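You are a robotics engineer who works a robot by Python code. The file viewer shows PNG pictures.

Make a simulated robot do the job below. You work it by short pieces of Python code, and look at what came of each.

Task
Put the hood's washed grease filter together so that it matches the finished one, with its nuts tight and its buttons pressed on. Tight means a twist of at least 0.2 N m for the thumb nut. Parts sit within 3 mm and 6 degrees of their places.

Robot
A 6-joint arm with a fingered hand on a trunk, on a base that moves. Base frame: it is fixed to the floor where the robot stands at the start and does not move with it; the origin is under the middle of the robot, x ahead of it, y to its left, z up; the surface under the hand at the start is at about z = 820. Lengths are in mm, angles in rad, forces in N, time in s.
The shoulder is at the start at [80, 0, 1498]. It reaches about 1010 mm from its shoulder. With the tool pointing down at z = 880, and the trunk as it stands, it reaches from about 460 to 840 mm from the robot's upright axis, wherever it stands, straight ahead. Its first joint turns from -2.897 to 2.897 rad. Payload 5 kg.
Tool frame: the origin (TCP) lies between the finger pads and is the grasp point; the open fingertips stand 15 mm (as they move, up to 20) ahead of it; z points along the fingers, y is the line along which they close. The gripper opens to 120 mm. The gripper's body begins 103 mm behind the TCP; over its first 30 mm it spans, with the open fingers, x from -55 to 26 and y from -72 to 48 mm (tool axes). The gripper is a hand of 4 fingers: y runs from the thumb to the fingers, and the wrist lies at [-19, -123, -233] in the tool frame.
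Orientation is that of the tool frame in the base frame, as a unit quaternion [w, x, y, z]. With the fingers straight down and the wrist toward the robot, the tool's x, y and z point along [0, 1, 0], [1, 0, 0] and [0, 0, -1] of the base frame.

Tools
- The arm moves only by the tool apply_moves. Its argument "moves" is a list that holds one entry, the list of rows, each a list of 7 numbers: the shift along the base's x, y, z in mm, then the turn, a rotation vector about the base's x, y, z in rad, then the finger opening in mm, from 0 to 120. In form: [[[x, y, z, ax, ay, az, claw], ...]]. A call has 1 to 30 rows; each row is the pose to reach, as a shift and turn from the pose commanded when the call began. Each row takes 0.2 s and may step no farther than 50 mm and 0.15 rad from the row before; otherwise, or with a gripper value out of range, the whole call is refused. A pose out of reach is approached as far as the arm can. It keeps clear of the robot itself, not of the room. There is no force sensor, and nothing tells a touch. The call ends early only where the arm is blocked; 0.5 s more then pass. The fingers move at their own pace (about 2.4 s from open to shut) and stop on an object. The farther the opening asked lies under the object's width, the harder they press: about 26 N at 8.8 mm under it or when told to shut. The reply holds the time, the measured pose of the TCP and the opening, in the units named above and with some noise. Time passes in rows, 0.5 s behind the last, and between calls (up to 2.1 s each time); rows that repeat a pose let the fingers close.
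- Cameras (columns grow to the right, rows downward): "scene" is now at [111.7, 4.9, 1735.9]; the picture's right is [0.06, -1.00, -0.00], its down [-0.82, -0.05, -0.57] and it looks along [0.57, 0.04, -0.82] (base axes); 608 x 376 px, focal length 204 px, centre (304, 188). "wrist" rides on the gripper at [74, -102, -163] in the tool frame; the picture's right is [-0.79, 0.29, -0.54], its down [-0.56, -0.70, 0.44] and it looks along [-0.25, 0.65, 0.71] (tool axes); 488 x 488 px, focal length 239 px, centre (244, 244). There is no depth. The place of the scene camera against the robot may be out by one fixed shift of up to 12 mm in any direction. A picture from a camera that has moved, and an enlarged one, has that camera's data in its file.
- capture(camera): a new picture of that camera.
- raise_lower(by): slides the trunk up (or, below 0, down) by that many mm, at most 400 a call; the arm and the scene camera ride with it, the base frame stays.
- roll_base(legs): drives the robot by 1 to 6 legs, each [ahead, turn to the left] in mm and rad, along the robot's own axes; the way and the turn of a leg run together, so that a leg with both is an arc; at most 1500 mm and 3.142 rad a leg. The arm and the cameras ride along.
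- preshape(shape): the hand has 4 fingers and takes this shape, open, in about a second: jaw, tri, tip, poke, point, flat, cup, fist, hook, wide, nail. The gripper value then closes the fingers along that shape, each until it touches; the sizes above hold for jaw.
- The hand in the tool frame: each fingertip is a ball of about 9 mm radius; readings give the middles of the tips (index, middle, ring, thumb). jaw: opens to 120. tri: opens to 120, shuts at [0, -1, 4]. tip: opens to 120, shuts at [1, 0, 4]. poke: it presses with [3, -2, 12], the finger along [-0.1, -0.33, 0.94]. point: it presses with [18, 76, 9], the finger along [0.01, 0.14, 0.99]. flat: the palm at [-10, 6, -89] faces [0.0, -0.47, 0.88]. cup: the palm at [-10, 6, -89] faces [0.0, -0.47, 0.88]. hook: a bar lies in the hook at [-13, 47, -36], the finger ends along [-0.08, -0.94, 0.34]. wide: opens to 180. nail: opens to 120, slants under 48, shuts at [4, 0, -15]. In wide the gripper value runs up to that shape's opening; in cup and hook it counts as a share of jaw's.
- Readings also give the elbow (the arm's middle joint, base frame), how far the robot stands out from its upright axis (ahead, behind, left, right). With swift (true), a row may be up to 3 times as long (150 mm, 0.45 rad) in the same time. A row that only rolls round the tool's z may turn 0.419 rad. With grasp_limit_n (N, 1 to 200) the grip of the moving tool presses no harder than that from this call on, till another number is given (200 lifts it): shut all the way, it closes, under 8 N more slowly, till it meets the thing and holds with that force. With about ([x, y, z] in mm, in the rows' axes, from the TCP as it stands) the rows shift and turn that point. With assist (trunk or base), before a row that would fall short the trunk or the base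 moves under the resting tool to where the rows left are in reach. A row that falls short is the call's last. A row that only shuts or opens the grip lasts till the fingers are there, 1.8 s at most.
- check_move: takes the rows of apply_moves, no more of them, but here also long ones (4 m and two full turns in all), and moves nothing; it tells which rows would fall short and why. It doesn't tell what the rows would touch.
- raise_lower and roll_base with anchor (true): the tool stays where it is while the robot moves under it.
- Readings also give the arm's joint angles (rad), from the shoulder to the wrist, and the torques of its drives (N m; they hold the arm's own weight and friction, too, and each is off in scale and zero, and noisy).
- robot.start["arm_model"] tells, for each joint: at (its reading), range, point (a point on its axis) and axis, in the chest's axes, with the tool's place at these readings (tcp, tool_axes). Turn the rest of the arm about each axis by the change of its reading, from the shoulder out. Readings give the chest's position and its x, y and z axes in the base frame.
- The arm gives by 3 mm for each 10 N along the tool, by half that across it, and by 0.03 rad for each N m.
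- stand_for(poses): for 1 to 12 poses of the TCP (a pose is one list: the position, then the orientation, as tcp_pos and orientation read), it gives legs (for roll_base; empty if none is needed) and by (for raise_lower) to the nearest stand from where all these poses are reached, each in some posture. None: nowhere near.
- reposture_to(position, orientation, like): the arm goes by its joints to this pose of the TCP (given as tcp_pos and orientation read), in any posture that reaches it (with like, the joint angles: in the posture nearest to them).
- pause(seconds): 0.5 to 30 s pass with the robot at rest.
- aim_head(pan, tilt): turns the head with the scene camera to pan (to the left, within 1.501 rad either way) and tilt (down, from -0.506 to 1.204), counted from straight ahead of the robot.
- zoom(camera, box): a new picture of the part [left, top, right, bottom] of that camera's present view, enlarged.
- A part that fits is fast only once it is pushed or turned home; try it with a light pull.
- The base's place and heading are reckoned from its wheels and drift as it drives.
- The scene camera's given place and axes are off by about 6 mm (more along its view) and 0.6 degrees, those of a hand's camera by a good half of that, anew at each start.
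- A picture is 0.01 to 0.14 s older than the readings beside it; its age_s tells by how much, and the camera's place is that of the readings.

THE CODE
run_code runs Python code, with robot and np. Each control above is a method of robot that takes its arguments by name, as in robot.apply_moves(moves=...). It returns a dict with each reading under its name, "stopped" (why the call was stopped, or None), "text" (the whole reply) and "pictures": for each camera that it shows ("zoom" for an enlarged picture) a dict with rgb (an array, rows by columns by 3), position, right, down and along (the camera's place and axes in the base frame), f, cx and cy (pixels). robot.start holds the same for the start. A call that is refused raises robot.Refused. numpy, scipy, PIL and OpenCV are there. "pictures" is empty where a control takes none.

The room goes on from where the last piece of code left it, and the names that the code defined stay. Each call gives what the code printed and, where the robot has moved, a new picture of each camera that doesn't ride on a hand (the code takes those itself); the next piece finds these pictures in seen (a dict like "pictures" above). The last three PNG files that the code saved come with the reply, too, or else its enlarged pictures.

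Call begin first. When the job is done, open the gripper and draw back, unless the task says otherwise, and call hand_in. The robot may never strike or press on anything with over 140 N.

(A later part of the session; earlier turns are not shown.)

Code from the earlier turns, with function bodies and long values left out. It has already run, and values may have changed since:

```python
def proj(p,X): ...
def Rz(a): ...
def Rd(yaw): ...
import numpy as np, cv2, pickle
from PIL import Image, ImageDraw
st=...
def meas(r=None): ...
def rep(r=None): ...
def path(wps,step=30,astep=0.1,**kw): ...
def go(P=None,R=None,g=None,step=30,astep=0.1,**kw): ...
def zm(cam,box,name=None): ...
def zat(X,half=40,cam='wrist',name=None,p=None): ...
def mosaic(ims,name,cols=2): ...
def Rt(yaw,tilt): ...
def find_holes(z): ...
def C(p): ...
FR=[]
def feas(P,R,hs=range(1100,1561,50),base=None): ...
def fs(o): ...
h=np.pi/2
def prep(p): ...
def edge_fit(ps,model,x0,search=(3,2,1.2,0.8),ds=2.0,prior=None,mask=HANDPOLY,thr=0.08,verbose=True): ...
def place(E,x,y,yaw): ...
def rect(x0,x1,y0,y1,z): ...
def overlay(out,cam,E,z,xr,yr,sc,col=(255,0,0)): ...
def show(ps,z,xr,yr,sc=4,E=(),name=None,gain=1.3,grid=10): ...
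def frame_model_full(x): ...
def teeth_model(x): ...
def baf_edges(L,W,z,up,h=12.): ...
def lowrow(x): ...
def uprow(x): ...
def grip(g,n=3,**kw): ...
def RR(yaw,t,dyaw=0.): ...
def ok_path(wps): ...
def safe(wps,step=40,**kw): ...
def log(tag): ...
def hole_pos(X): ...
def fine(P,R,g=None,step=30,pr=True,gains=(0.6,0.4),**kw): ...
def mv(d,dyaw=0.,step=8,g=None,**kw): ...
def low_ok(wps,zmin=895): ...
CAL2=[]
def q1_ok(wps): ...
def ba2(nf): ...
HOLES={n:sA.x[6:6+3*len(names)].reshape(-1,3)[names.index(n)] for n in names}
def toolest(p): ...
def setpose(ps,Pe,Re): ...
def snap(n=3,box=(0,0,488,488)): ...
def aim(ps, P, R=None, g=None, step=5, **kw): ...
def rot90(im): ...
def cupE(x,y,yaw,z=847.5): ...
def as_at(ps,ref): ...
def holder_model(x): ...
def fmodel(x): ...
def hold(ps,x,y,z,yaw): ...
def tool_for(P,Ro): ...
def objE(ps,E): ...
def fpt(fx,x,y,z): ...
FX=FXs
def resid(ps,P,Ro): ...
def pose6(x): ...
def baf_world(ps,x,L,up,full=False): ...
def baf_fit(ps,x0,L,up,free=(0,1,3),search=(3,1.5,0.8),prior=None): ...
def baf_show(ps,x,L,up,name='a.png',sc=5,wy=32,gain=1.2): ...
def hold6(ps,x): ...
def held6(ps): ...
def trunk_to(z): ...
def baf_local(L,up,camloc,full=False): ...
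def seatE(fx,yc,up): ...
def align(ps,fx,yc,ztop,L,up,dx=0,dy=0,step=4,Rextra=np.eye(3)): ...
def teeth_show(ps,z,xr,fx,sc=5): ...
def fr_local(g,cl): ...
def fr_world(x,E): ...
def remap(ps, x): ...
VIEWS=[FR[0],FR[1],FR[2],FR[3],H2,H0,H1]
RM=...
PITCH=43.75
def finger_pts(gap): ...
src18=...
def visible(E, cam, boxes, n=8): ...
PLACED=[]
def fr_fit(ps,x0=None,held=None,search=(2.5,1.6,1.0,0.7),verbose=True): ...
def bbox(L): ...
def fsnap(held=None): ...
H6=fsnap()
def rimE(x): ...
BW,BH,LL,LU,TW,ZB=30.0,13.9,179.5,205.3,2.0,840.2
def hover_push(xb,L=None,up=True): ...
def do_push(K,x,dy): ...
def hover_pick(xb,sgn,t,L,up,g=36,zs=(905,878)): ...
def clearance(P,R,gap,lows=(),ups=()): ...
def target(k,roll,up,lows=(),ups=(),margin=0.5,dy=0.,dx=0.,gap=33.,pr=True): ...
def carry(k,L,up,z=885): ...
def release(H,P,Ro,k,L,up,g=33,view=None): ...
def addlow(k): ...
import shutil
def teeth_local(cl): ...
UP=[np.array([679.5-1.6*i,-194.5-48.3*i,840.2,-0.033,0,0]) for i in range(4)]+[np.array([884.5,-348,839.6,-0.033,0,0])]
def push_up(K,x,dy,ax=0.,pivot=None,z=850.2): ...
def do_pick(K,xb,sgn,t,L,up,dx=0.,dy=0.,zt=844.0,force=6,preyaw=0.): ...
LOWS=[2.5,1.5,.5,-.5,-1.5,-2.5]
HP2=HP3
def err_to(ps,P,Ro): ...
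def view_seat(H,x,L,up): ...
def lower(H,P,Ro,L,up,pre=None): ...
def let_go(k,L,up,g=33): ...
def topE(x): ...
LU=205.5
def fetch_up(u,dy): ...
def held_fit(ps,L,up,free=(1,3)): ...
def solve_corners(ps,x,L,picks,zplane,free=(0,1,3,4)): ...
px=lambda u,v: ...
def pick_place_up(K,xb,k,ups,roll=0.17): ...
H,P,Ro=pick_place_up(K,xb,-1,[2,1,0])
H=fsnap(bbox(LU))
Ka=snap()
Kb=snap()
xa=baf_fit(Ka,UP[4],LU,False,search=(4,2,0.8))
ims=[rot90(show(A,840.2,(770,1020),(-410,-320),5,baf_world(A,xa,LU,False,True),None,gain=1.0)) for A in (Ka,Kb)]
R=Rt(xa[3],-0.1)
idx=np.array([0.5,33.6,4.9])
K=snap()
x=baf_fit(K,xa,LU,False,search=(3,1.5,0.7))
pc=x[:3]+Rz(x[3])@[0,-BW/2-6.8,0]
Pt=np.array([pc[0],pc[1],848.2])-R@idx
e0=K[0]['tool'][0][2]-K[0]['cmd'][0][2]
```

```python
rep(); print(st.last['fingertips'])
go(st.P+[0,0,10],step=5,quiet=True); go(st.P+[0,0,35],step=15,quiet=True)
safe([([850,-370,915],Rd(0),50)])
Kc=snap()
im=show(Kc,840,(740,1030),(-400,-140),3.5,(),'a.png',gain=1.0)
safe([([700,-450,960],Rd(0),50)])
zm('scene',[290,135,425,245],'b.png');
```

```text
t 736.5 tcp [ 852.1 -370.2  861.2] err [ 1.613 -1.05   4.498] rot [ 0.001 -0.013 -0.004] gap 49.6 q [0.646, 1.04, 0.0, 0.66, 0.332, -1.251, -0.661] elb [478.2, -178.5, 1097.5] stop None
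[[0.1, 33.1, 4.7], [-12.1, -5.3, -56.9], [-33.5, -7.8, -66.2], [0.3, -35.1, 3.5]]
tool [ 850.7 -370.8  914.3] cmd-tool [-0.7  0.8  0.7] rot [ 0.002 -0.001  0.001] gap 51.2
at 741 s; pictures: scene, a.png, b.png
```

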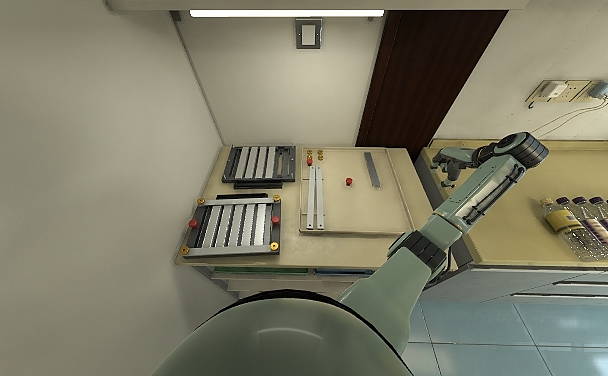

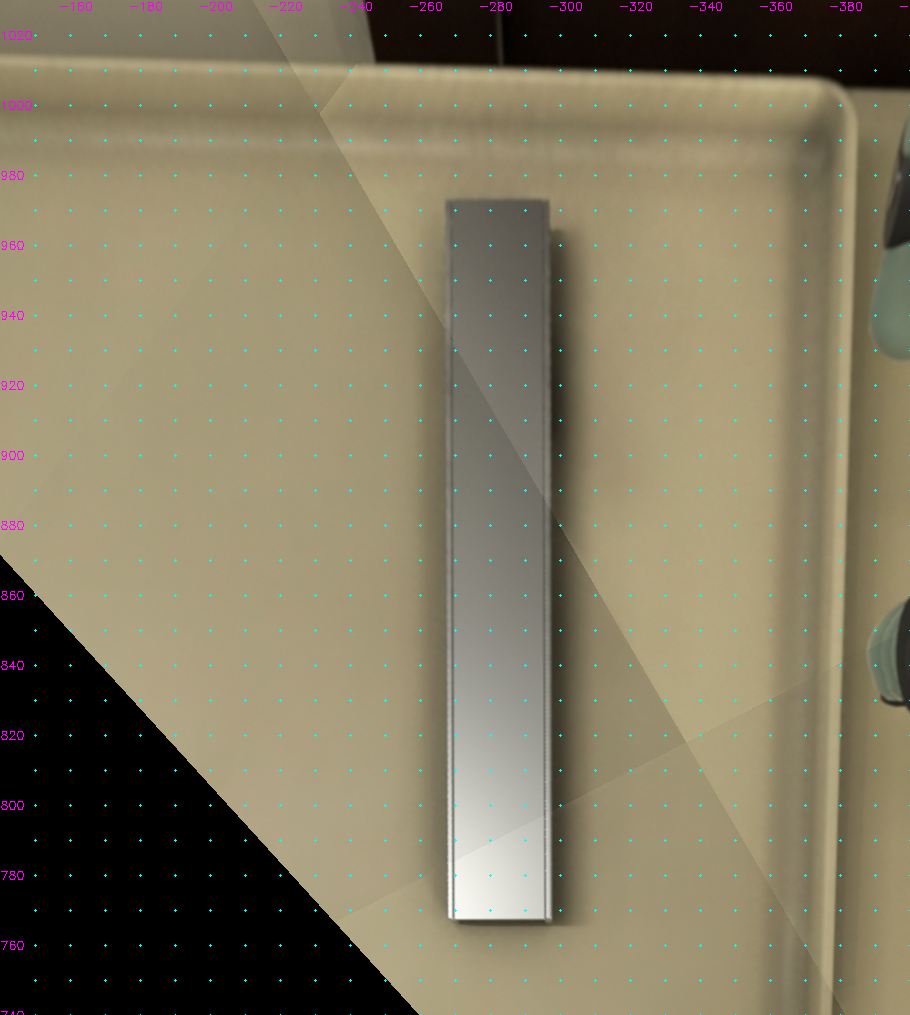

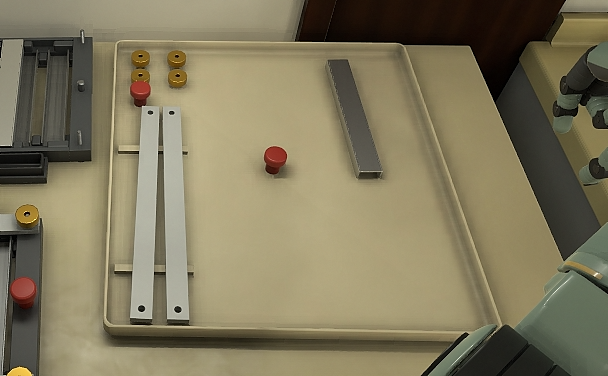

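```python
xb=np.array([870.2,-282.2,839.7,0.003,0,0])
safe([([820,-330,940],Rt(-0.8,0.2),36)])
K,xb=hover_pick(xb,-1,0.25,LU,False); baf_show(K,xb,LU,False,'b.png',wy=35)
assert np.linalg.norm(xb[:2]-[870.2,-282.2])<3 and abs(xb[3])<0.02
G1=do_pick(K,xb,-1,0.25,LU,False,zt=843.5)
assert 23<st.last['finger_gap']<32
H=carry(-2,LU,False,z=890)
for r_ in (0.1,0.15,0.2,0.25,0.3): target(-2,r_,False,lows=LOWS,ups=[2,1,0,-1])
```

```text
tool [ 870.2 -282.8  878.8] cmd-tool [-0.   0.6 -0.8] rot [-0.     0.003  0.001] gap 37.6
fit n 413 med|r| 0.11
baffle [ 869.95 -283.73  839.7 ] [0.0029, 0.0, 0.0]
tool [ 869.6 -283.6  856.3] cmd-tool [-0.7  0.5 -0.1] rot [-0.001  0.006  0.002] gap 37.6
fit n 427 med|r| 0.07
baffle [ 869.77 -283.89  839.7 ] [0.003, 0.0, 0.0]
t 749.2 tcp [ 868.5 -283.3  842.5] err [ 0.449  0.143 -0.909] rot [ 0.003  0.001 -0.004] gap 37.6 q [0.321, 0.763, 0.0, 1.105, -0.539, -1.44, 1.285] elb [475.8, -54.7, 1002.5] stop None
gap 25.5 tips [1.1, 21.7, 5.4] [0.7, -23.0, 3.2] tcp [868.4, -283.2, 842.9]
tool [ 868.8 -283.7  843.1] cmd-tool [-0.7  0.2  0.3] rot [-0.002 -0.001  0.004] gap 26.2
fit n 408 med|r| 0.09
baffle [ 869.25 -284.46  839.7 ] [0.0189, 0.0, 0.0]
in tool [-0.358  0.809  3.391]
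tool [ 869.2 -284.   868.2] cmd-tool [-1.2  0.5  0.2] rot [-0.002 -0.001  0.004] gap 26.3
fit n 380 med|r| 0.07
baffle [ 869.7  -284.89  864.84] [0.0197, 0.0001, -0.0]
 change [ 0.   -0.11  0.  ] [0.0005, 0.0, 0.0]
tool [911.4 138.  891.7] cmd-tool [-0.7  1.7  1.7] rot [0.002 0.002 0.004] gap 27.4
fit n 201 med|r| 0.09
frame [911.964 227.447  -0.412   0.002   0.      0.   ]
fit n 414 med|r| 0.08
baffle [911.   136.76 888.77] [-0.0013, -0.0023, -0.0027]
 change [0.  0.6 0. ] [-0.0099, 0.0, 0.0]
roll 0.1 bottom centre above seat 10.1 low edge 8.6
roll 0.15 bottom centre above seat 8.6 low edge 6.4
roll 0.2 bottom centre above seat 7.2 low edge 4.2
roll 0.25 bottom centre above seat 6.9 low edge 3.2
roll 0.3 bottom centre above seat 8.7 low edge 4.2
at 759 s; pictures: scene, b.png, a.png
```

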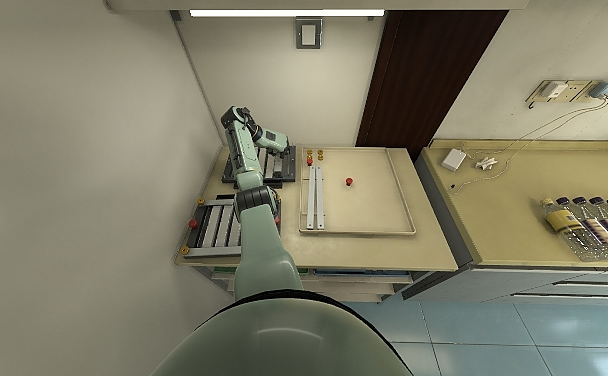

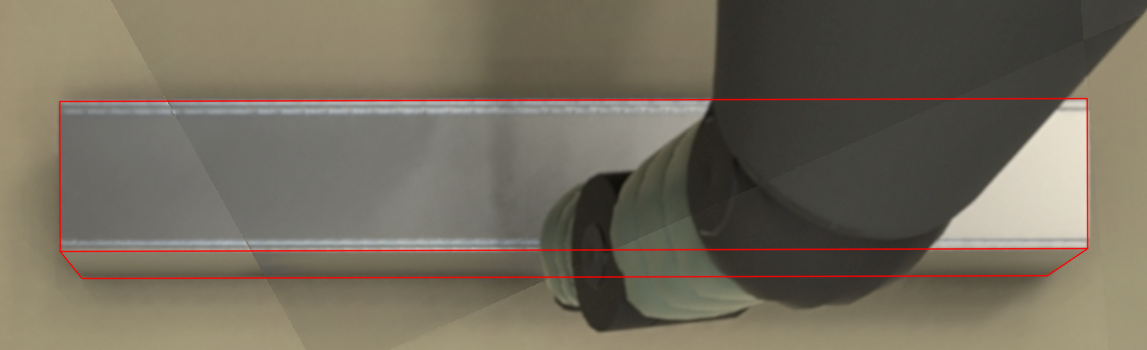

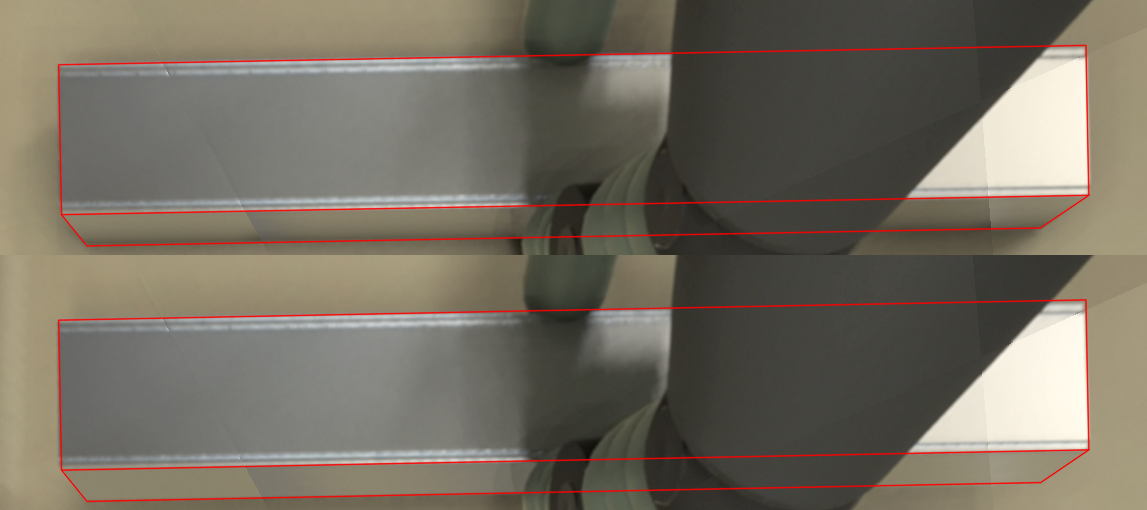

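```python
P,Ro=target(-2,0.16,False,lows=LOWS,ups=[2,1,0,-1],dx=0.2,dy=0.0)
Pt,Rt_=tool_for(P,Ro); assert not ok_path([(Pt+[0,0,16],Rt_,None),(Pt,Rt_,None)])
aim(H,Pt+[0,0,11],Rt_,astep=0.04,step=6)
H=fsnap(bbox(LU)); x=held_fit(H,LU,False); hold6(H,x); resid(H,P,Ro)
E=np.concatenate([fmodel(FX),place(teeth_local(None),*FX),baf_world(H,x,LU,False,True)])
Image.fromarray(rot90(show(H,846.3,(790,1030),(55,210),5,E,None,gain=1.6,grid=0))).save('a.png')
```

```text
roll 0.16 bottom centre above seat 8.3 low edge 5.9
tool [912.6 138.4 873. ] cmd-tool [-1.4  0.7 -0.4] rot [ 0.004  0.004 -0.001] gap 27.4
fit n 233 med|r| 0.01
frame [912.075 226.68   -0.257   0.007   0.      0.   ]
fit n 418 med|r| 0.09
baffle [911.6  138.46 869.9 ] [0.007, -0.002, 0.1588]
 change [ 0. -0.  0.] [-0.0, 0.0, 0.0]
obj-target [ 0.1  1.8 12.9] rot [-0.001 -0.002 -0.   ]
at 761 s; pictures: scene, a.png
```

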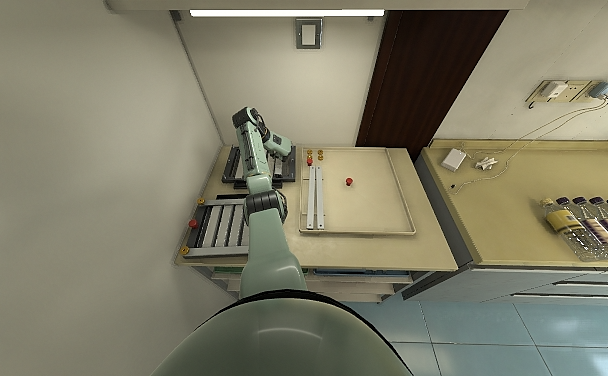

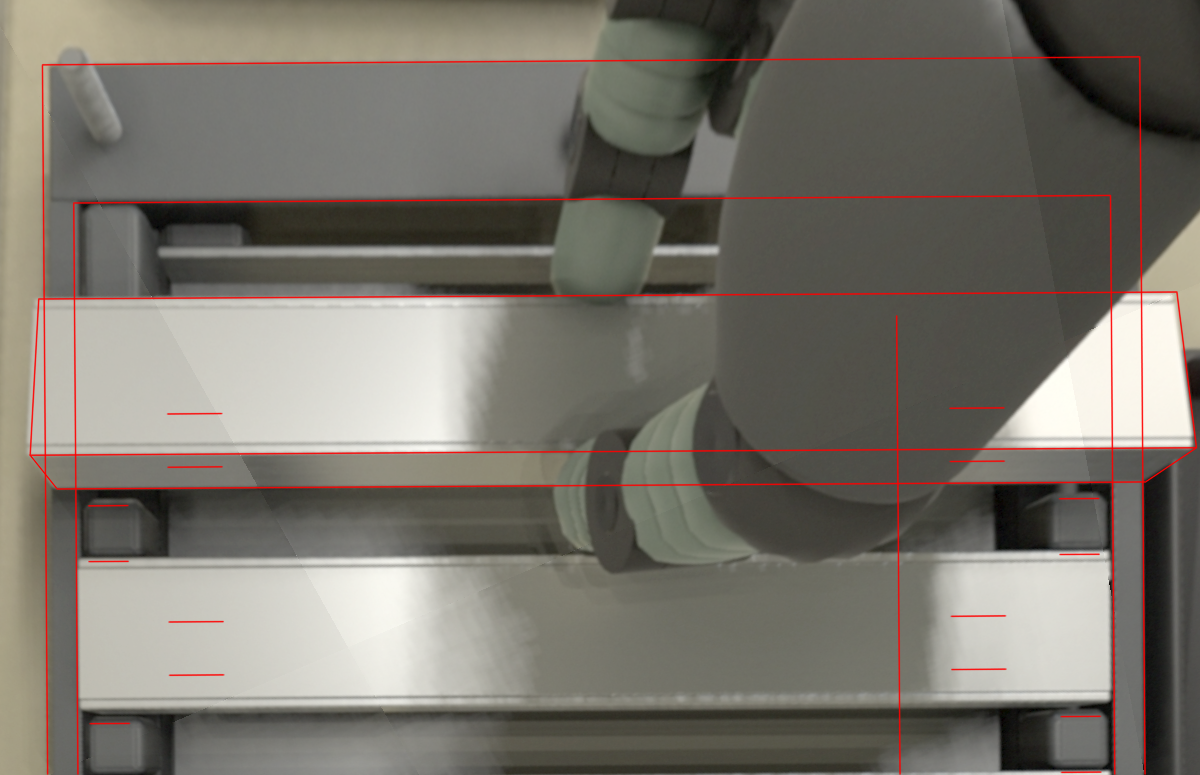

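```python
PLACED[:]=[(np.array([0,k*PITCH,0]),np.eye(3),(-89.5,-15,826),(89.5,15,840.2)) for k in LOWS]+[(np.array([0,k*PITCH,0]),np.eye(3),(-102.5,-15,835),(102.5,15,848.9)) for k in (2,1,0,-1)]
i=src18.index('def fr_fit'); j=src18.index('def bbox')
src27=src18[i:j].replace('[.5,.5,0.25,.003,.0004,.0004]','[1.5,1.5,0.6,.002,.0004,.0004]').replace('-0.8,FX[2]','-1.2,FX[2]').replace('ds=1.5','ds=1.0,thr=0.05'); exec(src27); open('lib.py','a').write(src27)
H=fsnap(bbox(LU)); x=held_fit(H,LU,False); hold6(H,x); resid(H,P,Ro)
E=np.concatenate([fmodel(FX),place(teeth_local(None),*FX),baf_world(H,x,LU,False,True)])
Image.fromarray(rot90(show(H,846.3,(790,1030),(55,210),5,E,None,gain=1.6,grid=0))).save('a.png')
```

```text
tool [912.6 138.4 873. ] cmd-tool [-1.4  0.7 -0.4] rot [ 0.004  0.004 -0.001] gap 27.4
fit n 563 med|r| 0.11
frame [911.938 226.287  -0.534   0.008   0.001   0.001]
fit n 418 med|r| 0.09
baffle [911.66 138.86 870.26] [0.0062, -0.0026, 0.1582]
 change [0. 0. 0.] [-0.0001, 0.0, 0.0]
obj-target [ 0.2  2.2 13.2] rot [-0.002 -0.003 -0.001]
at 761 s; pictures: scene, a.png
```

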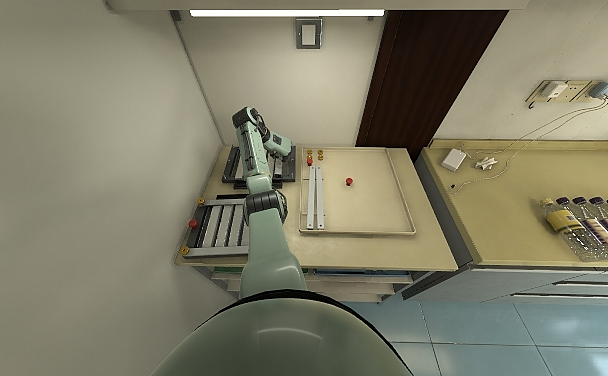

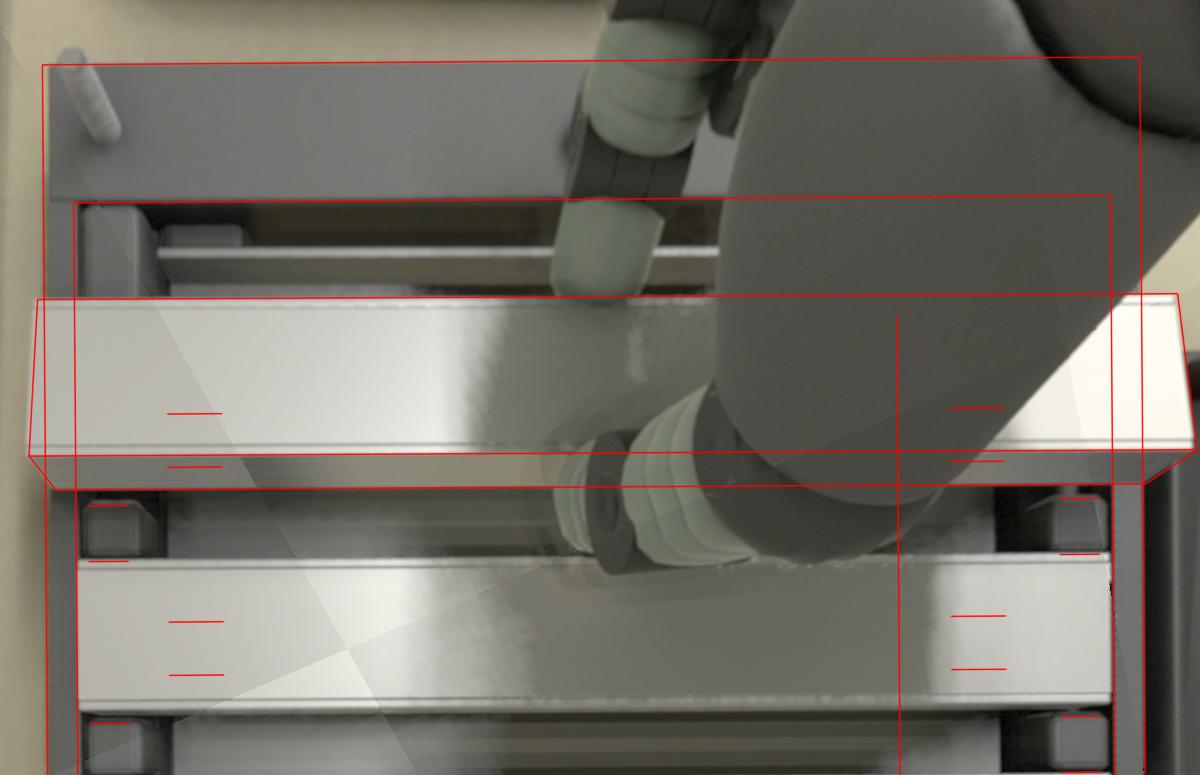

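```python
P,Ro=target(-2,0.16,False,lows=LOWS,ups=[2,1,0,-1],dx=-0.4,dy=-0.3); H=lower(H,P,Ro,LU,False)
```

```text
roll 0.16 bottom centre above seat 8.3 low edge 5.9
tool [911.2 135.4 868.3] cmd-tool [-0.7  1.3 -0.5] rot [0.005 0.007 0.001] gap 27.4
fit n 539 med|r| 0.1
frame [912.227 226.451  -0.221   0.006   0.001   0.001]
fit n 416 med|r| 0.1
baffle [910.08 135.72 865.24] [0.0072, -0.0022, 0.158]
 change [0.   0.02 0.  ] [-0.0002, 0.0, 0.0]
resid [-0.8 -0.7  8.2] [-0.002 -0.002 -0.   ]
tool [911.5 137.1 868.7] cmd-tool [-0.3  0.3 -0.8] rot [-0.002 -0.001  0.   ] gap 27.4
fit n 543 med|r| 0.1
frame [911.259 226.764   0.049   0.009   0.001   0.001]
fit n 418 med|r| 0.1
baffle [911.16 137.1  865.39] [0.0053, 0.0071, 0.1672]
 change [0. 0. 0.] [-0.0004, 0.0, 0.0]
resid [0.3 0.7 8.3] [ 0.007  0.007 -0.002]
tool [911.1 136.2 868.3] cmd-tool [-0.2  0.4 -0.3] rot [0.    0.002 0.002] gap 27.4
fit n 551 med|r| 0.1
frame [911.556 226.04   -0.13    0.008   0.001   0.001]
fit n 420 med|r| 0.09
baffle [910.55 137.   865.11] [0.0069, -0.0022, 0.1582]
 change [0.   0.01 0.  ] [0.0004, 0.0, 0.0]
resid [-0.3  0.6  8.1] [-0.002 -0.002 -0.   ]
tool [910.7 136.8 860.2] cmd-tool [ 0.2 -0.1  0.2] rot [-0.001  0.001  0.001] gap 27.4
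fit n 553 med|r| 0.07
frame [910.935 226.67   -0.865   0.008   0.      0.   ]
fit n 398 med|r| 0.1
baffle [910.7  136.89 857.75] [0.008, -0.0013, 0.1596]
 change [0.   0.01 0.  ] [0.0001, 0.0, 0.0]
obj-target [-0.2  0.5  0.7] rot [-0.    -0.001  0.001]
at 766 s; pictures: scene, a.png
```

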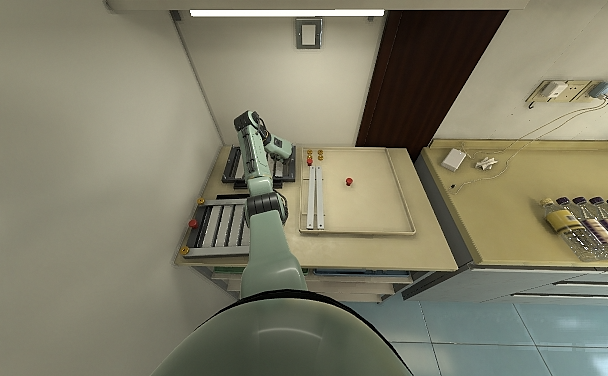

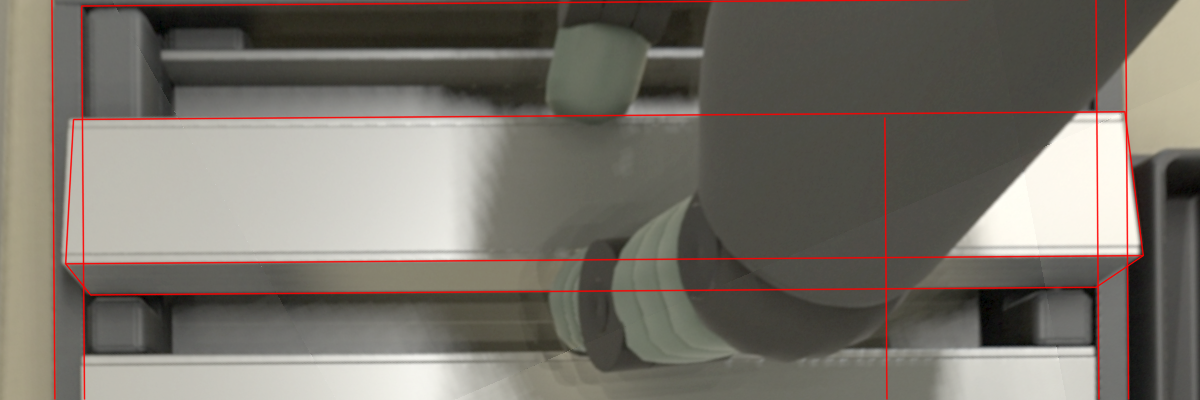

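```python
V=let_go(-2,LU,False); shutil.copy('a.png','b.png')
safe([([880,60,925],Rt(1.0,0.3),None)],step=30); V2=fsnap()
E=np.concatenate([place(rect(-102.75,102.75,k*PITCH-15,k*PITCH+15,848.9),*FX) for k in (-2,-1,0,1,2)])
show(V2,848.9,(750,1050),(50,410),3.5,E,'a.png',gain=1.4,grid=0);
```

```text
gap 33.4 tips [0.3, 24.8, 5.2] [0.5, -25.8, 2.8] tcp [911.2, 136.1, 860.8]
tool [881.3  68.7 914.3] cmd-tool [-1.3  0.2  0.7] rot [-0.003  0.003  0.   ] gap 33.3
fit n 1182 med|r| 0.07
frame [911.728 226.092  -1.323   0.009  -0.      0.001]
tool [880.6  59.4 925.6] cmd-tool [-0.6  0.6 -0.6] rot [-0.     0.004 -0.001] gap 33.3
fit n 1565 med|r| 0.07
frame [911.592 226.339  -1.609   0.008   0.     -0.001]
at 777 s; pictures: scene, b.png, a.png
```

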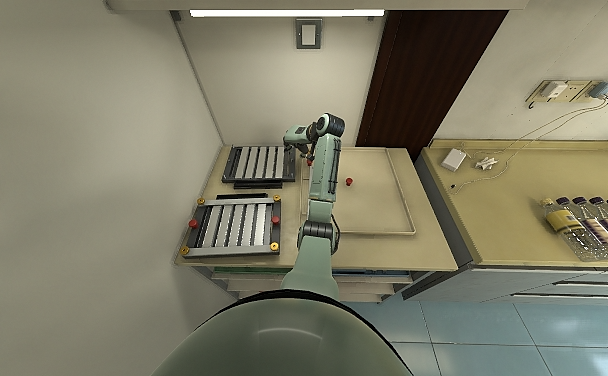

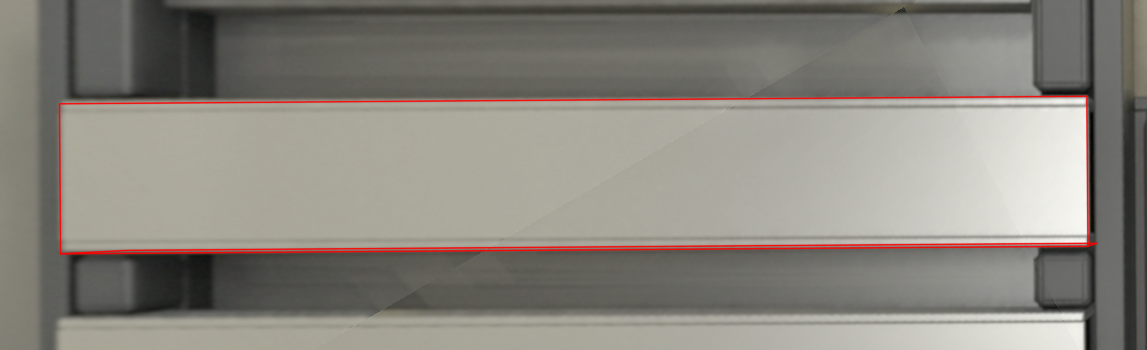

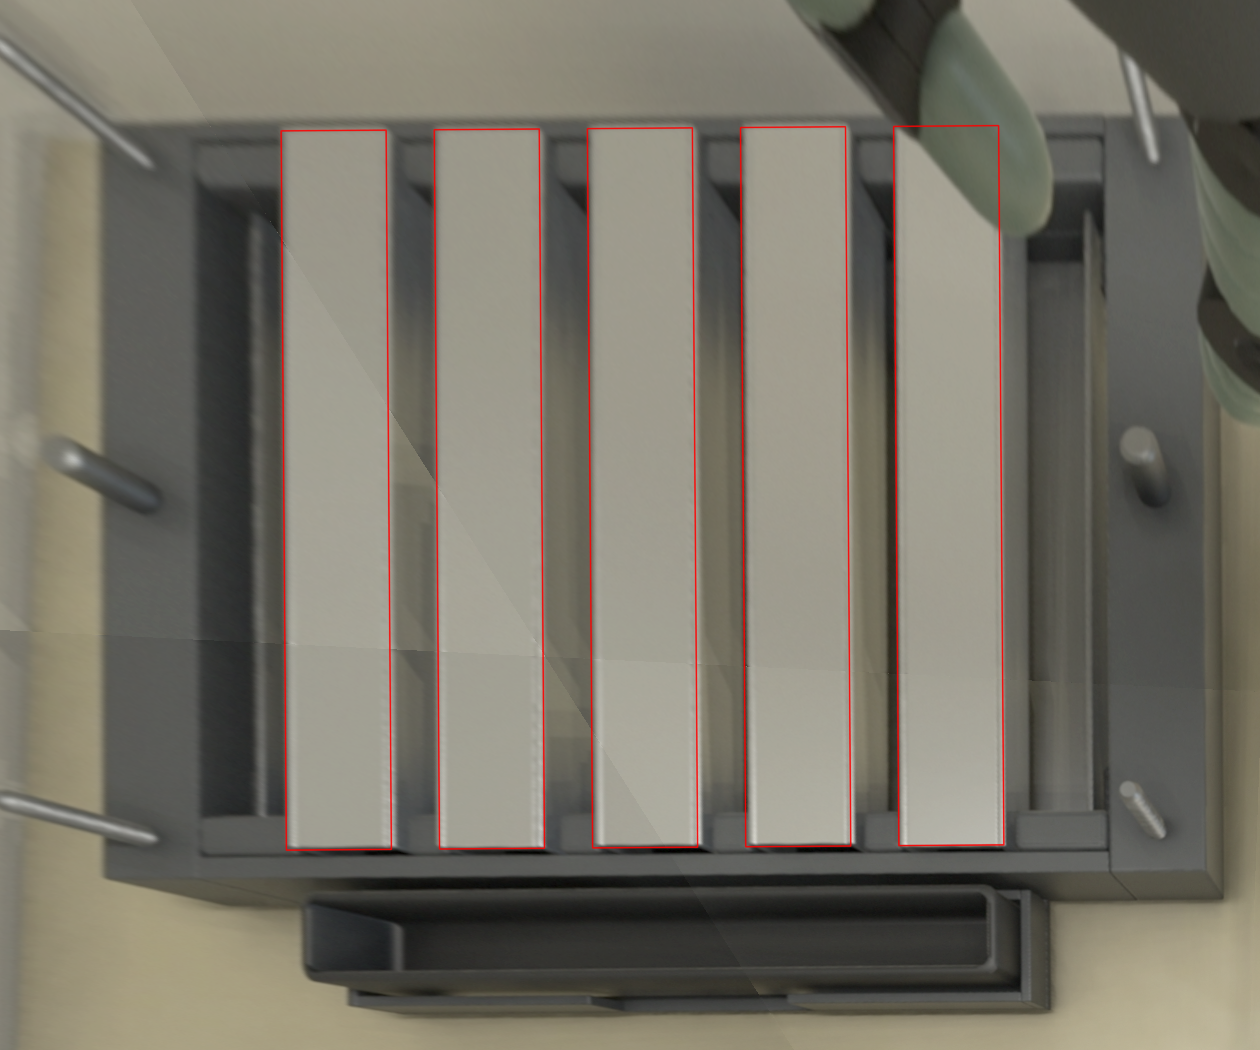

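```python
PLACED.append((np.array([0,-2*PITCH,0]),np.eye(3),(-102.5,-15,835),(102.5,15,848.9)))
def cyl_edges(cam,c,r,z0,z1,top=True):
    d=np.array([c[0]-cam[0],c[1]-cam[1],0]); d/=np.linalg.norm(d); n=np.array([-d[1],d[0],0]); c=np.array([c[0],c[1],0.])
    E=[[c+s*r*n+[0,0,z0],c+s*r*n+[0,0,z1]] for s in(-1,1)]
    if top:
        a=np.linspace(-np.pi/2,np.pi/2,7); Pp=[c+r*(np.cos(t)*d+np.sin(t)*n)+[0,0,z1] for t in a]; E+=[[Pp[i],Pp[i+1]] for i in range(6)]
    return np.array(E)
def view_patch(ps,X,half=14,out=220,E=(),up=None):
    # virtual camera looking straight at X
    o=C(ps[0])['position']; d=X-o; dist=np.linalg.norm(d); d/=dist; r=np.cross(d,[0,0,1.]) if up is None else np.cross(d,up); r/=np.linalg.norm(r); dn=np.cross(d,r)
    s=(np.arange(out)+.5)/out*2*half-half; G=X+s[None,:,None]*r+s[:,None,None]*dn
    im=np.zeros((out,out,3),np.uint8)
    for p in ps:
        q=C(p); uv=proj(q,G); hh,w=p['rgb'].shape[:2]; m=(uv[...,0]>=0)&(uv[...,0]<=w)&(uv[...,1]>=0)&(uv[...,1]<=hh)&((G-o)@q['along']>0)
        if m.any(): im[m]=cv2.remap(p['rgb'],(uv[...,0]-.5).astype(np.float32),(uv[...,1]-.5).astype(np.float32),cv2.INTER_LINEAR,borderMode=cv2.BORDER_REPLICATE)[m]
    im=(255*(im/255.)**(1/1.4)).astype(np.uint8)
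    vc=dict(position=o,right=r,down=dn,along=d,f=dist*out/(2*half),cx=out/2,cy=out/2)
    for a,b in E:
        u=(proj(vc,np.array([a,b]))-.5)*16; cv2.line(im,tuple(u[0].astype(int)),tuple(u[1].astype(int)),(255,0,0),1,cv2.LINE_AA,4)
    return im
STUD={'NL':(-97.6,145.55),'NR':(-97.6,-145.55),'FL':(97.6,145.55),'FR':(97.6,-145.55),'PL':(0,145.55),'PR':(0,-145.55)}
VS=[RM[0],RM[1],RM[2],RM[3],V,V2,H6]
rows=[]
for n,(sx,sy) in STUD.items():
    c=fpt(FX,sx,sy,0); r,zt=(2.5,866.5) if n[0]!='P' else (5,859)
    for ps in VS: rows.append(view_patch(ps,np.array([c[0],c[1],857.]),15,210,cyl_edges(C(ps[0])['position'],c,r,846.3,zt)))
mosaic(rows,'a.png',len(VS))
```

```text
at 777 s; pictures: a.png
```

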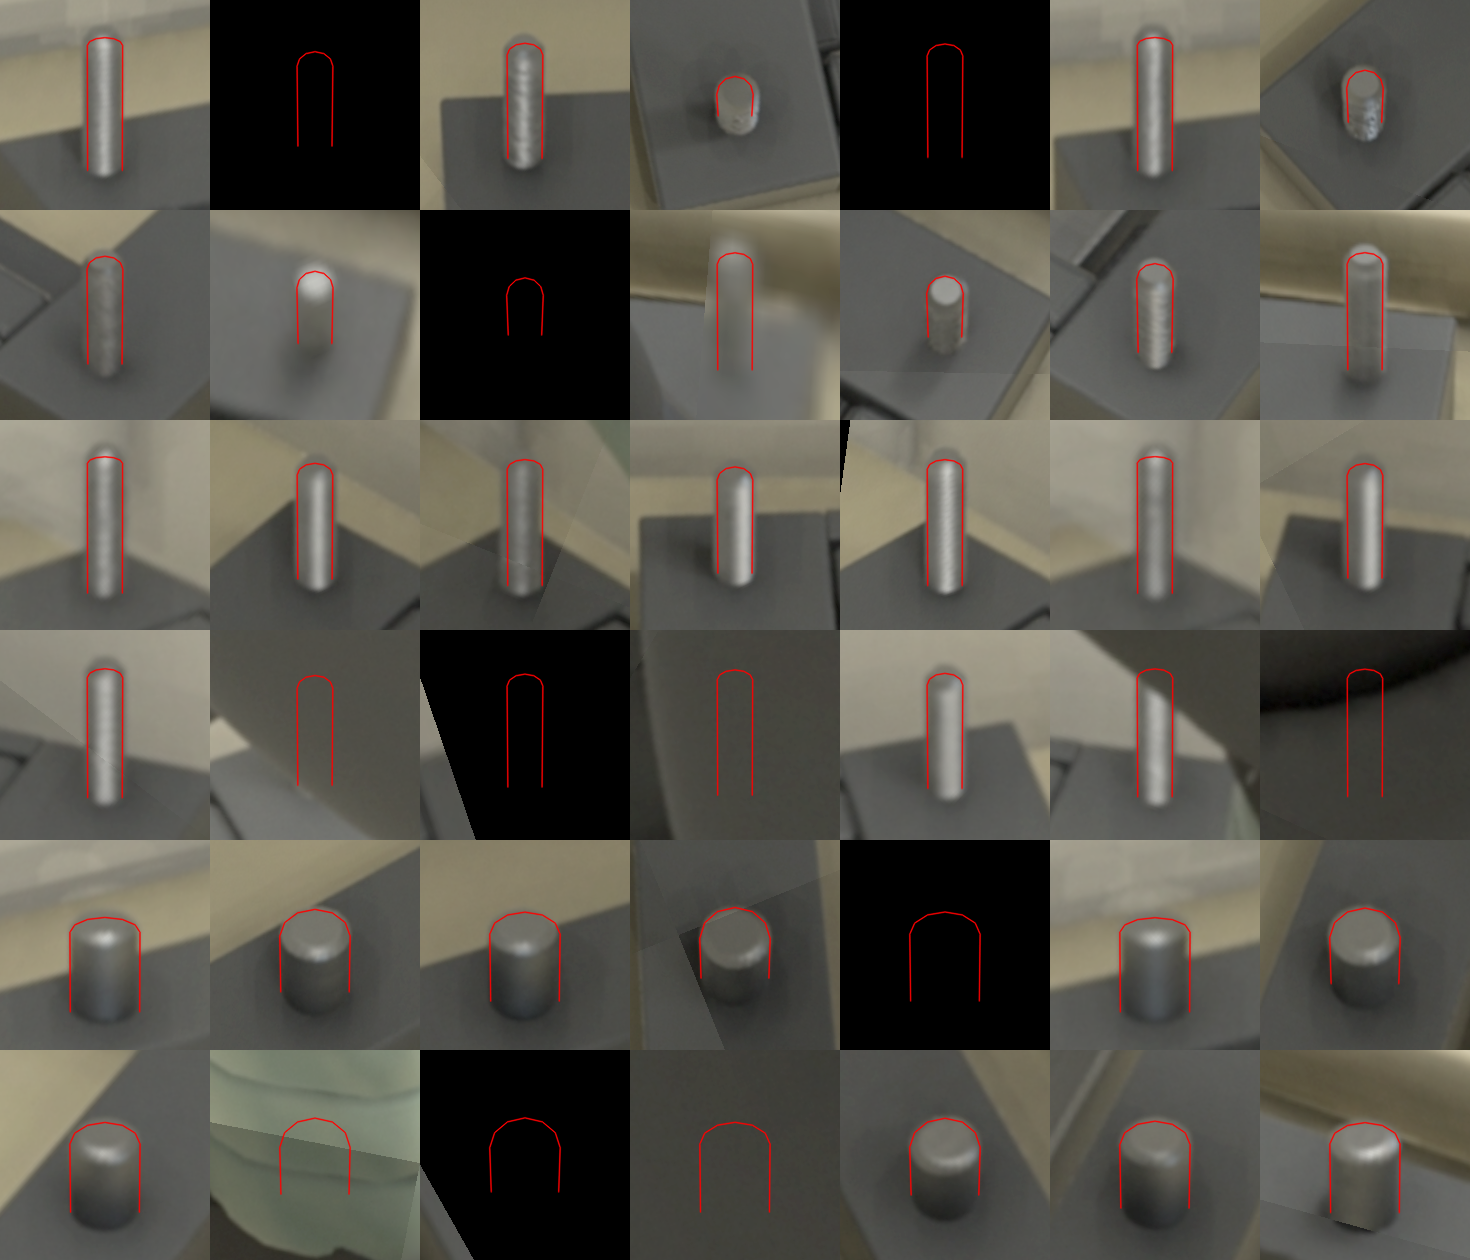

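```python
ims=[]
cams=[d['h1'] for d in CAL2 if 'h1' in d]
def show_obj(ps,X,half,E=(),out=330): return view_patch(ps,np.array(X,float),half,out,E)
# low views of nut n4, knob b2, bar end
lowv=sorted([(abs((C(d['full'])['position'][2]-841)/np.linalg.norm(C(d['full'])['position'][:2]-[941,-53])),i) for i,d in enumerate(CAL2)])
safe([([800,-90,925],Rt(0.3,0.55),None)],step=30); L1=snap(4)
safe([([730,-200,900],Rt(0.2,0.5),None)],step=30); L2=snap(4)
N4=np.array([941.4,-53.2,841.6]); B2p=np.array([779,-166,850.])
def cyl_all(cam,c,r,z0,z1):
    a=np.linspace(0,2*np.pi,25); E=list(cyl_edges(cam,c,r,z0,z1,False))
    for z in (z0,z1):
        Pp=[np.array([c[0]+r*np.cos(t),c[1]+r*np.sin(t),z]) for t in a]; E+=[[Pp[i],Pp[i+1]] for i in range(24)]
    return np.array(E)
for ps in (L1,L2):
    o=C(ps[0])['position']; print(o)
    ims.append(show_obj(ps,N4-[0,0,7],22,cyl_all(o,N4,13.3,827,841.6),440))
    ims.append(show_obj(ps,B2p-[0,0,8],25,np.concatenate([cyl_all(o,B2p,13.5,846,858),cyl_all(o,B2p,8.5,826.5,846)]),440))
    hh=HOLES['h2']; ims.append(show_obj(ps,hh-[0,0,3],25,np.array(rect(hh[0]-40,hh[0]+12,hh[1]-12,hh[1]+12,841.5)+rect(hh[0]-40,hh[0]+12,hh[1]-12,hh[1]+12,835.5)),440))
mosaic(ims,'a.png',3)
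```

```text
tool [800.5 -90.  927. ] cmd-tool [-0.5 -0.  -2. ] rot [-0.002 -0.    -0.002] gap 33.3
tool [ 730.4 -200.1  900.4] cmd-tool [-0.4  0.1 -0.4] rot [-0.004 -0.001  0.002] gap 33.3
[ 612.077  -50.846 1003.54 ]
[ 550.306 -148.599  988.658]
at 781 s; pictures: scene, a.png
```

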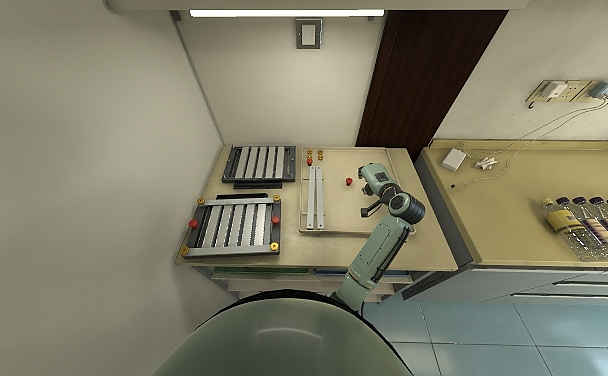

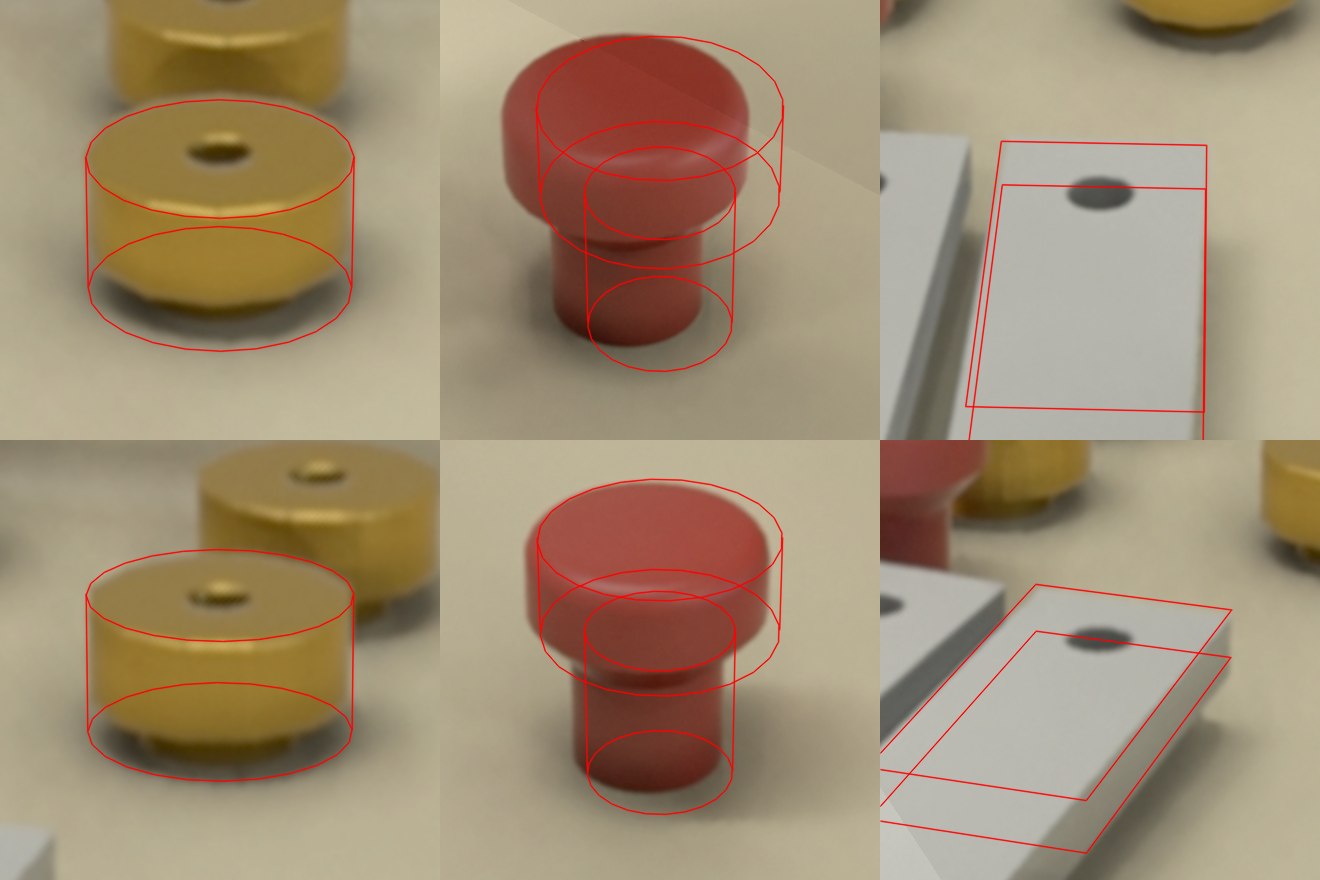

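```python
ims=[]
VV=[FR[0],FR[1],FR[2],FR[3],V2,H6,L1,VIEWS[4]]
for ps in VV:
    X=np.array([1075,450,900.]); ims.append(view_patch(ps,X,40,200,[[X-[0,0,30],X+[0,0,30]]])); print(C(ps[0])['position'].round(0))
mosaic(ims,'a.png',4)
robot.aim_head(pan=0,tilt=0.6); Sw1=zm('scene',[270,60,350,110],'b.png')
print(Sw1['position'])
```

```text
[ 644.  -60. 1098.]
[ 779.  190. 1123.]
[ 799.  141. 1069.]
[ 771.  380. 1124.]
[ 718.   12. 1048.]
[ 774.  329. 1079.]
[ 612.  -51. 1004.]
[ 678.  297. 1065.]
[ 234.5   41.3 1542.7]
at 782 s; pictures: scene, a.png, b.png
```

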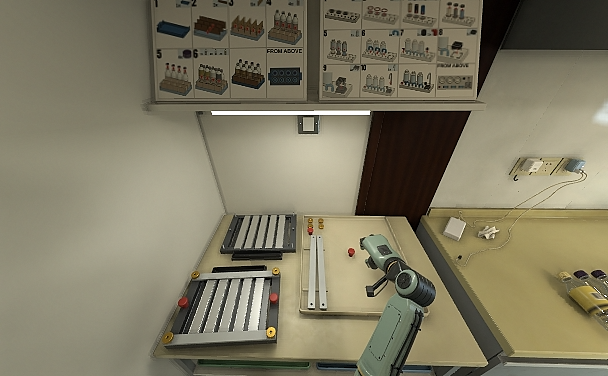

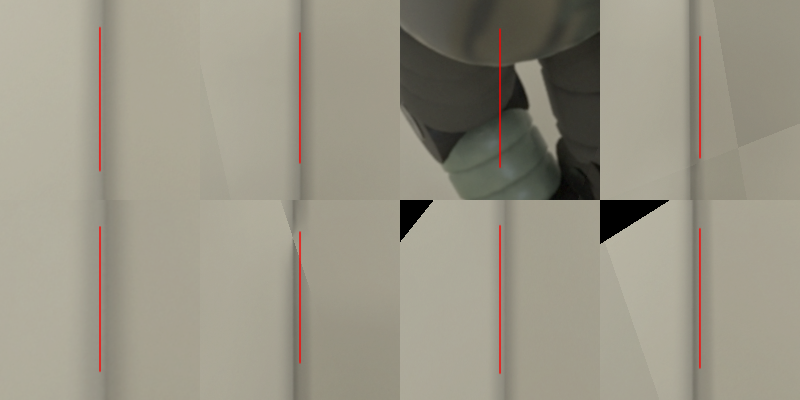

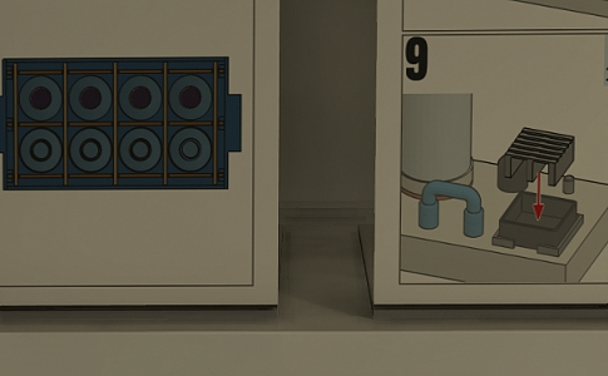

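```python
robot.aim_head(pan=0,tilt=0.9)
src28=r'''
BL,BWD,BT,HS=315.1,24.,8.,145.55
def hole_at(ps,X,half=40):
    p=ps[0]; u,v=proj(C(p),np.array(X,float))
    if not(8<u<480 and 8<v<480): return None
    u=np.clip(u,half,488-half);v=np.clip(v,half,488-half)
    z=zm('wrist',[u-half,v-half,u+half,v+half])
    for k in ('position','right','down','along'): z[k]=p[k]
    hs=find_holes(z); pr=proj(C(z),np.array(X,float))
    if not hs: return z,None
    hh=min(hs,key=lambda q:np.hypot(q[0]-pr[0],q[1]-pr[1])); return z,hh
def bar_edges(ps,x,full=False):
    P,R=pose6(x); cl=R.T@(C(ps[0])['position']-P); s=np.sign(cl[1]); l=BL/2; w=BWD/2
    E=rect(-l,l,-w,w,0)
    if abs(cl[1])>w+15: E.append([(-l,s*w,-BT),(l,s*w,-BT)])
    if full:
        a=np.linspace(0,2*np.pi,17)
        for e in (-1,1): E+=[[(e*HS+3.8*np.cos(a[i]),3.8*np.sin(a[i]),0),(e*HS+3.8*np.cos(a[i+1]),3.8*np.sin(a[i+1]),0)] for i in range(16)]
    return np.array(E,float)@R.T+P
def bar_fit(ps,x0,free=(0,1,3),search=(3,1.5,0.8),prior=None):
    x0=np.array(x0,float); free=list(free)
    P,R=pose6(x0); E=(bar_edges(ps,x0,True)-P)@R
    def m(y):
        x=x0.copy();x[free]=y;P,R=pose6(x);return E@R.T+P
    y=edge_fit(ps[1:],m,x0[free],search=search,ds=1.5,prior=np.array([3,3,1,.05,.05,.03])[free] if prior is None else np.array(prior),mask=HP2)
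    x=x0.copy();x[free]=y; print('bar',x[:3].round(2),x[3:].round(4).tolist()); return x
def from_holes(a,b):
    d=np.array(a)-np.array(b); c=(np.array(a)+np.array(b))/2
    return np.array([c[0],c[1],841.5,np.arctan2(d[1],d[0]),0,0])
'''
open('lib.py','a').write(src28); exec(src28)
BR=from_holes(HOLES['h2'],HOLES['h4']); BLf=from_holes(HOLES['h1'],HOLES['h3']); print(BR,BLf)
safe([([760,-120,930],Rt(0.6,0.3),50)]); trunk_to(1380)
R=RR(h,0.35,-0.04)
safe([([720,-54,905],R,50),([720,-54,875],R,50)],step=25)
K=snap(); BR=bar_fit(K,BR); BLf=bar_fit(K,BLf)
Image.fromarray(rot90(show(K,841.5,(555,895),(-85,50),4,np.concatenate([bar_edges(K,BR,True),bar_edges(K,BLf,True)]),None,gain=1.0))).save('a.png')
```

```text
[724.409 -36.291 841.5    -0.033   0.      0.   ] [725.637  -2.726 841.5    -0.069   0.      0.   ]
chest [101.3, 40.2, 1379.5] None
tool [719.9 -55.6 874.9] cmd-tool [0.1 1.6 0.1] rot [-0.     0.002 -0.001] gap 48.6
fit n 405 med|r| 0.11
bar [724.38 -35.19 841.5 ] [-0.03, 0.0, 0.0]
fit n 357 med|r| 0.1
bar [725.56  -1.96 841.5 ] [-0.0687, 0.0, 0.0]
at 791 s; pictures: scene, a.png
```

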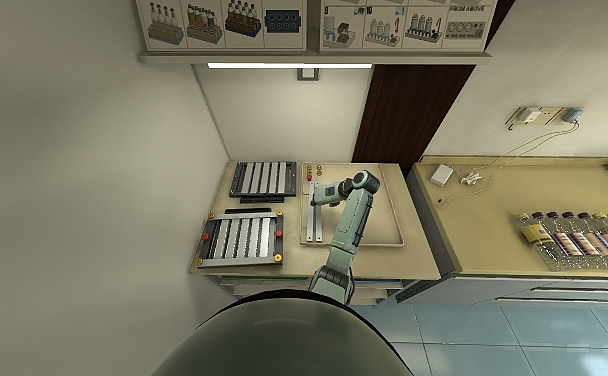

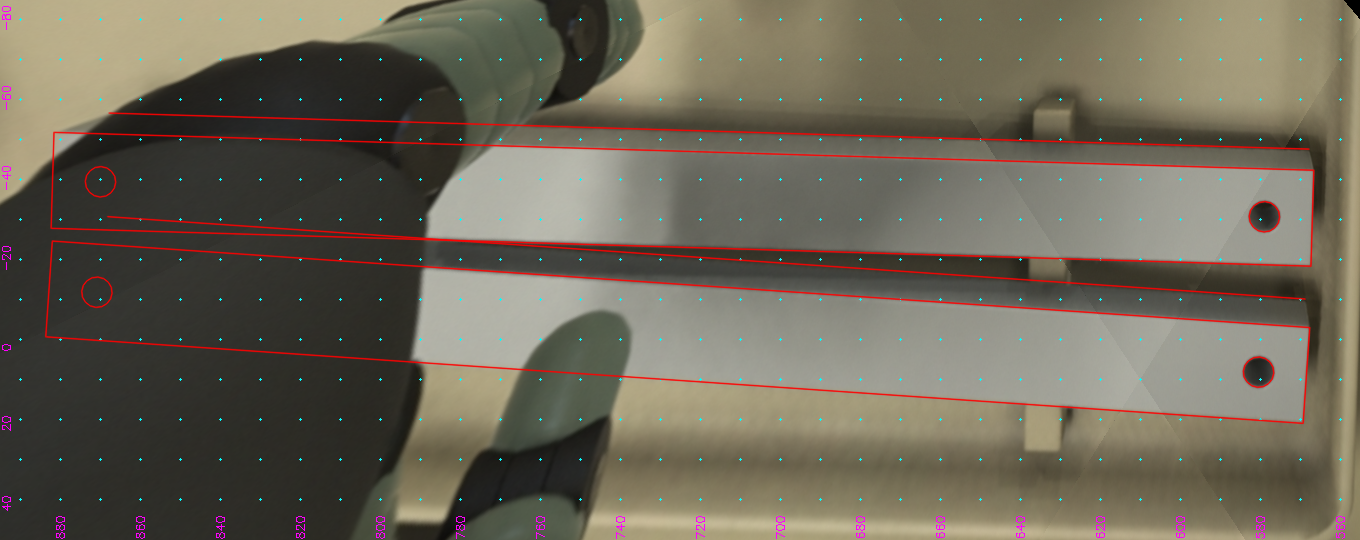

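```python
idx=np.array([0.6,33.6,4.9])
def torq(): return np.array(st.last['joint torques'])
e0=K[0]['tool'][0][2]-K[0]['cmd'][0][2]
Pt=np.array([722,-19.6,849.2])-R@idx
for dz in (10,3,1.5,0,-1.5):
    aim(K,Pt+[0,0,dz],R,step=5); ez=meas()[0][2]-st.P[2]-e0; print(dz,meas()[0],round(ez,1),torq())
    if ez>2.5: print('touch'); break
path([(st.P+[0,-2,-0.5],None,None),(st.P+[0,-4,-1.0],None,None),(st.P+[0,-6,-1.5],None,None)],step=1.1)
K2=snap(); b=BR.copy(); b[1]-=5; b=bar_fit(K2,b,search=(5,3,1.5,0.8)); b2=bar_fit(K2,BLf)
Image.fromarray(rot90(show(K2,841.5,(555,895),(-85,50),4,np.concatenate([bar_edges(K2,b,True),bar_edges(K2,b2,True)]),None,gain=1.0))).save('a.png')
```

```text
10 [720.4 -52.7 863.9] -0.1 [ 1.54 19.87  1.39  9.63  1.66  0.82  0.3 ]
3 [720.5 -53.2 858. ] 1.0 [ 2.11 19.21  0.93  9.68  1.61  0.76  0.25]
1.5 [721.1 -53.3 855.8] 0.3 [ 2.11 18.99  1.25 10.04  1.67  0.85  0.24]
0 [721.8 -52.7 856.5] 2.5 [ 2.05 19.32  1.3   9.5   1.7   0.65  0.36]
-1.5 [721.6 -53.6 852.1] -0.4 [ 2.33 18.82  1.51  9.01  1.7   0.75  0.32]
t 795.4 tcp [719.3 -59.9 852.5] err [-0.313 -2.34   1.407] rot [ 0.001 -0.004  0.   ] gap 50.3 q [0.438, 0.375, 0.0, 1.492, 0.744, -1.772, -1.895] elb [349.3, -35.9, 1012.6] stop None
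tool [719.5 -59.8 852.9] cmd-tool [ 0.1  2.2 -1.8] rot [-0.002  0.004 -0.001] gap 50.6
fit n 406 med|r| 0.1
bar [723.59 -38.66 841.5 ] [-0.0317, 0.0, 0.0]
fit n 298 med|r| 0.1
bar [724.79  -3.01 841.5 ] [-0.069, 0.0, 0.0]
at 796 s; pictures: scene, a.png
```

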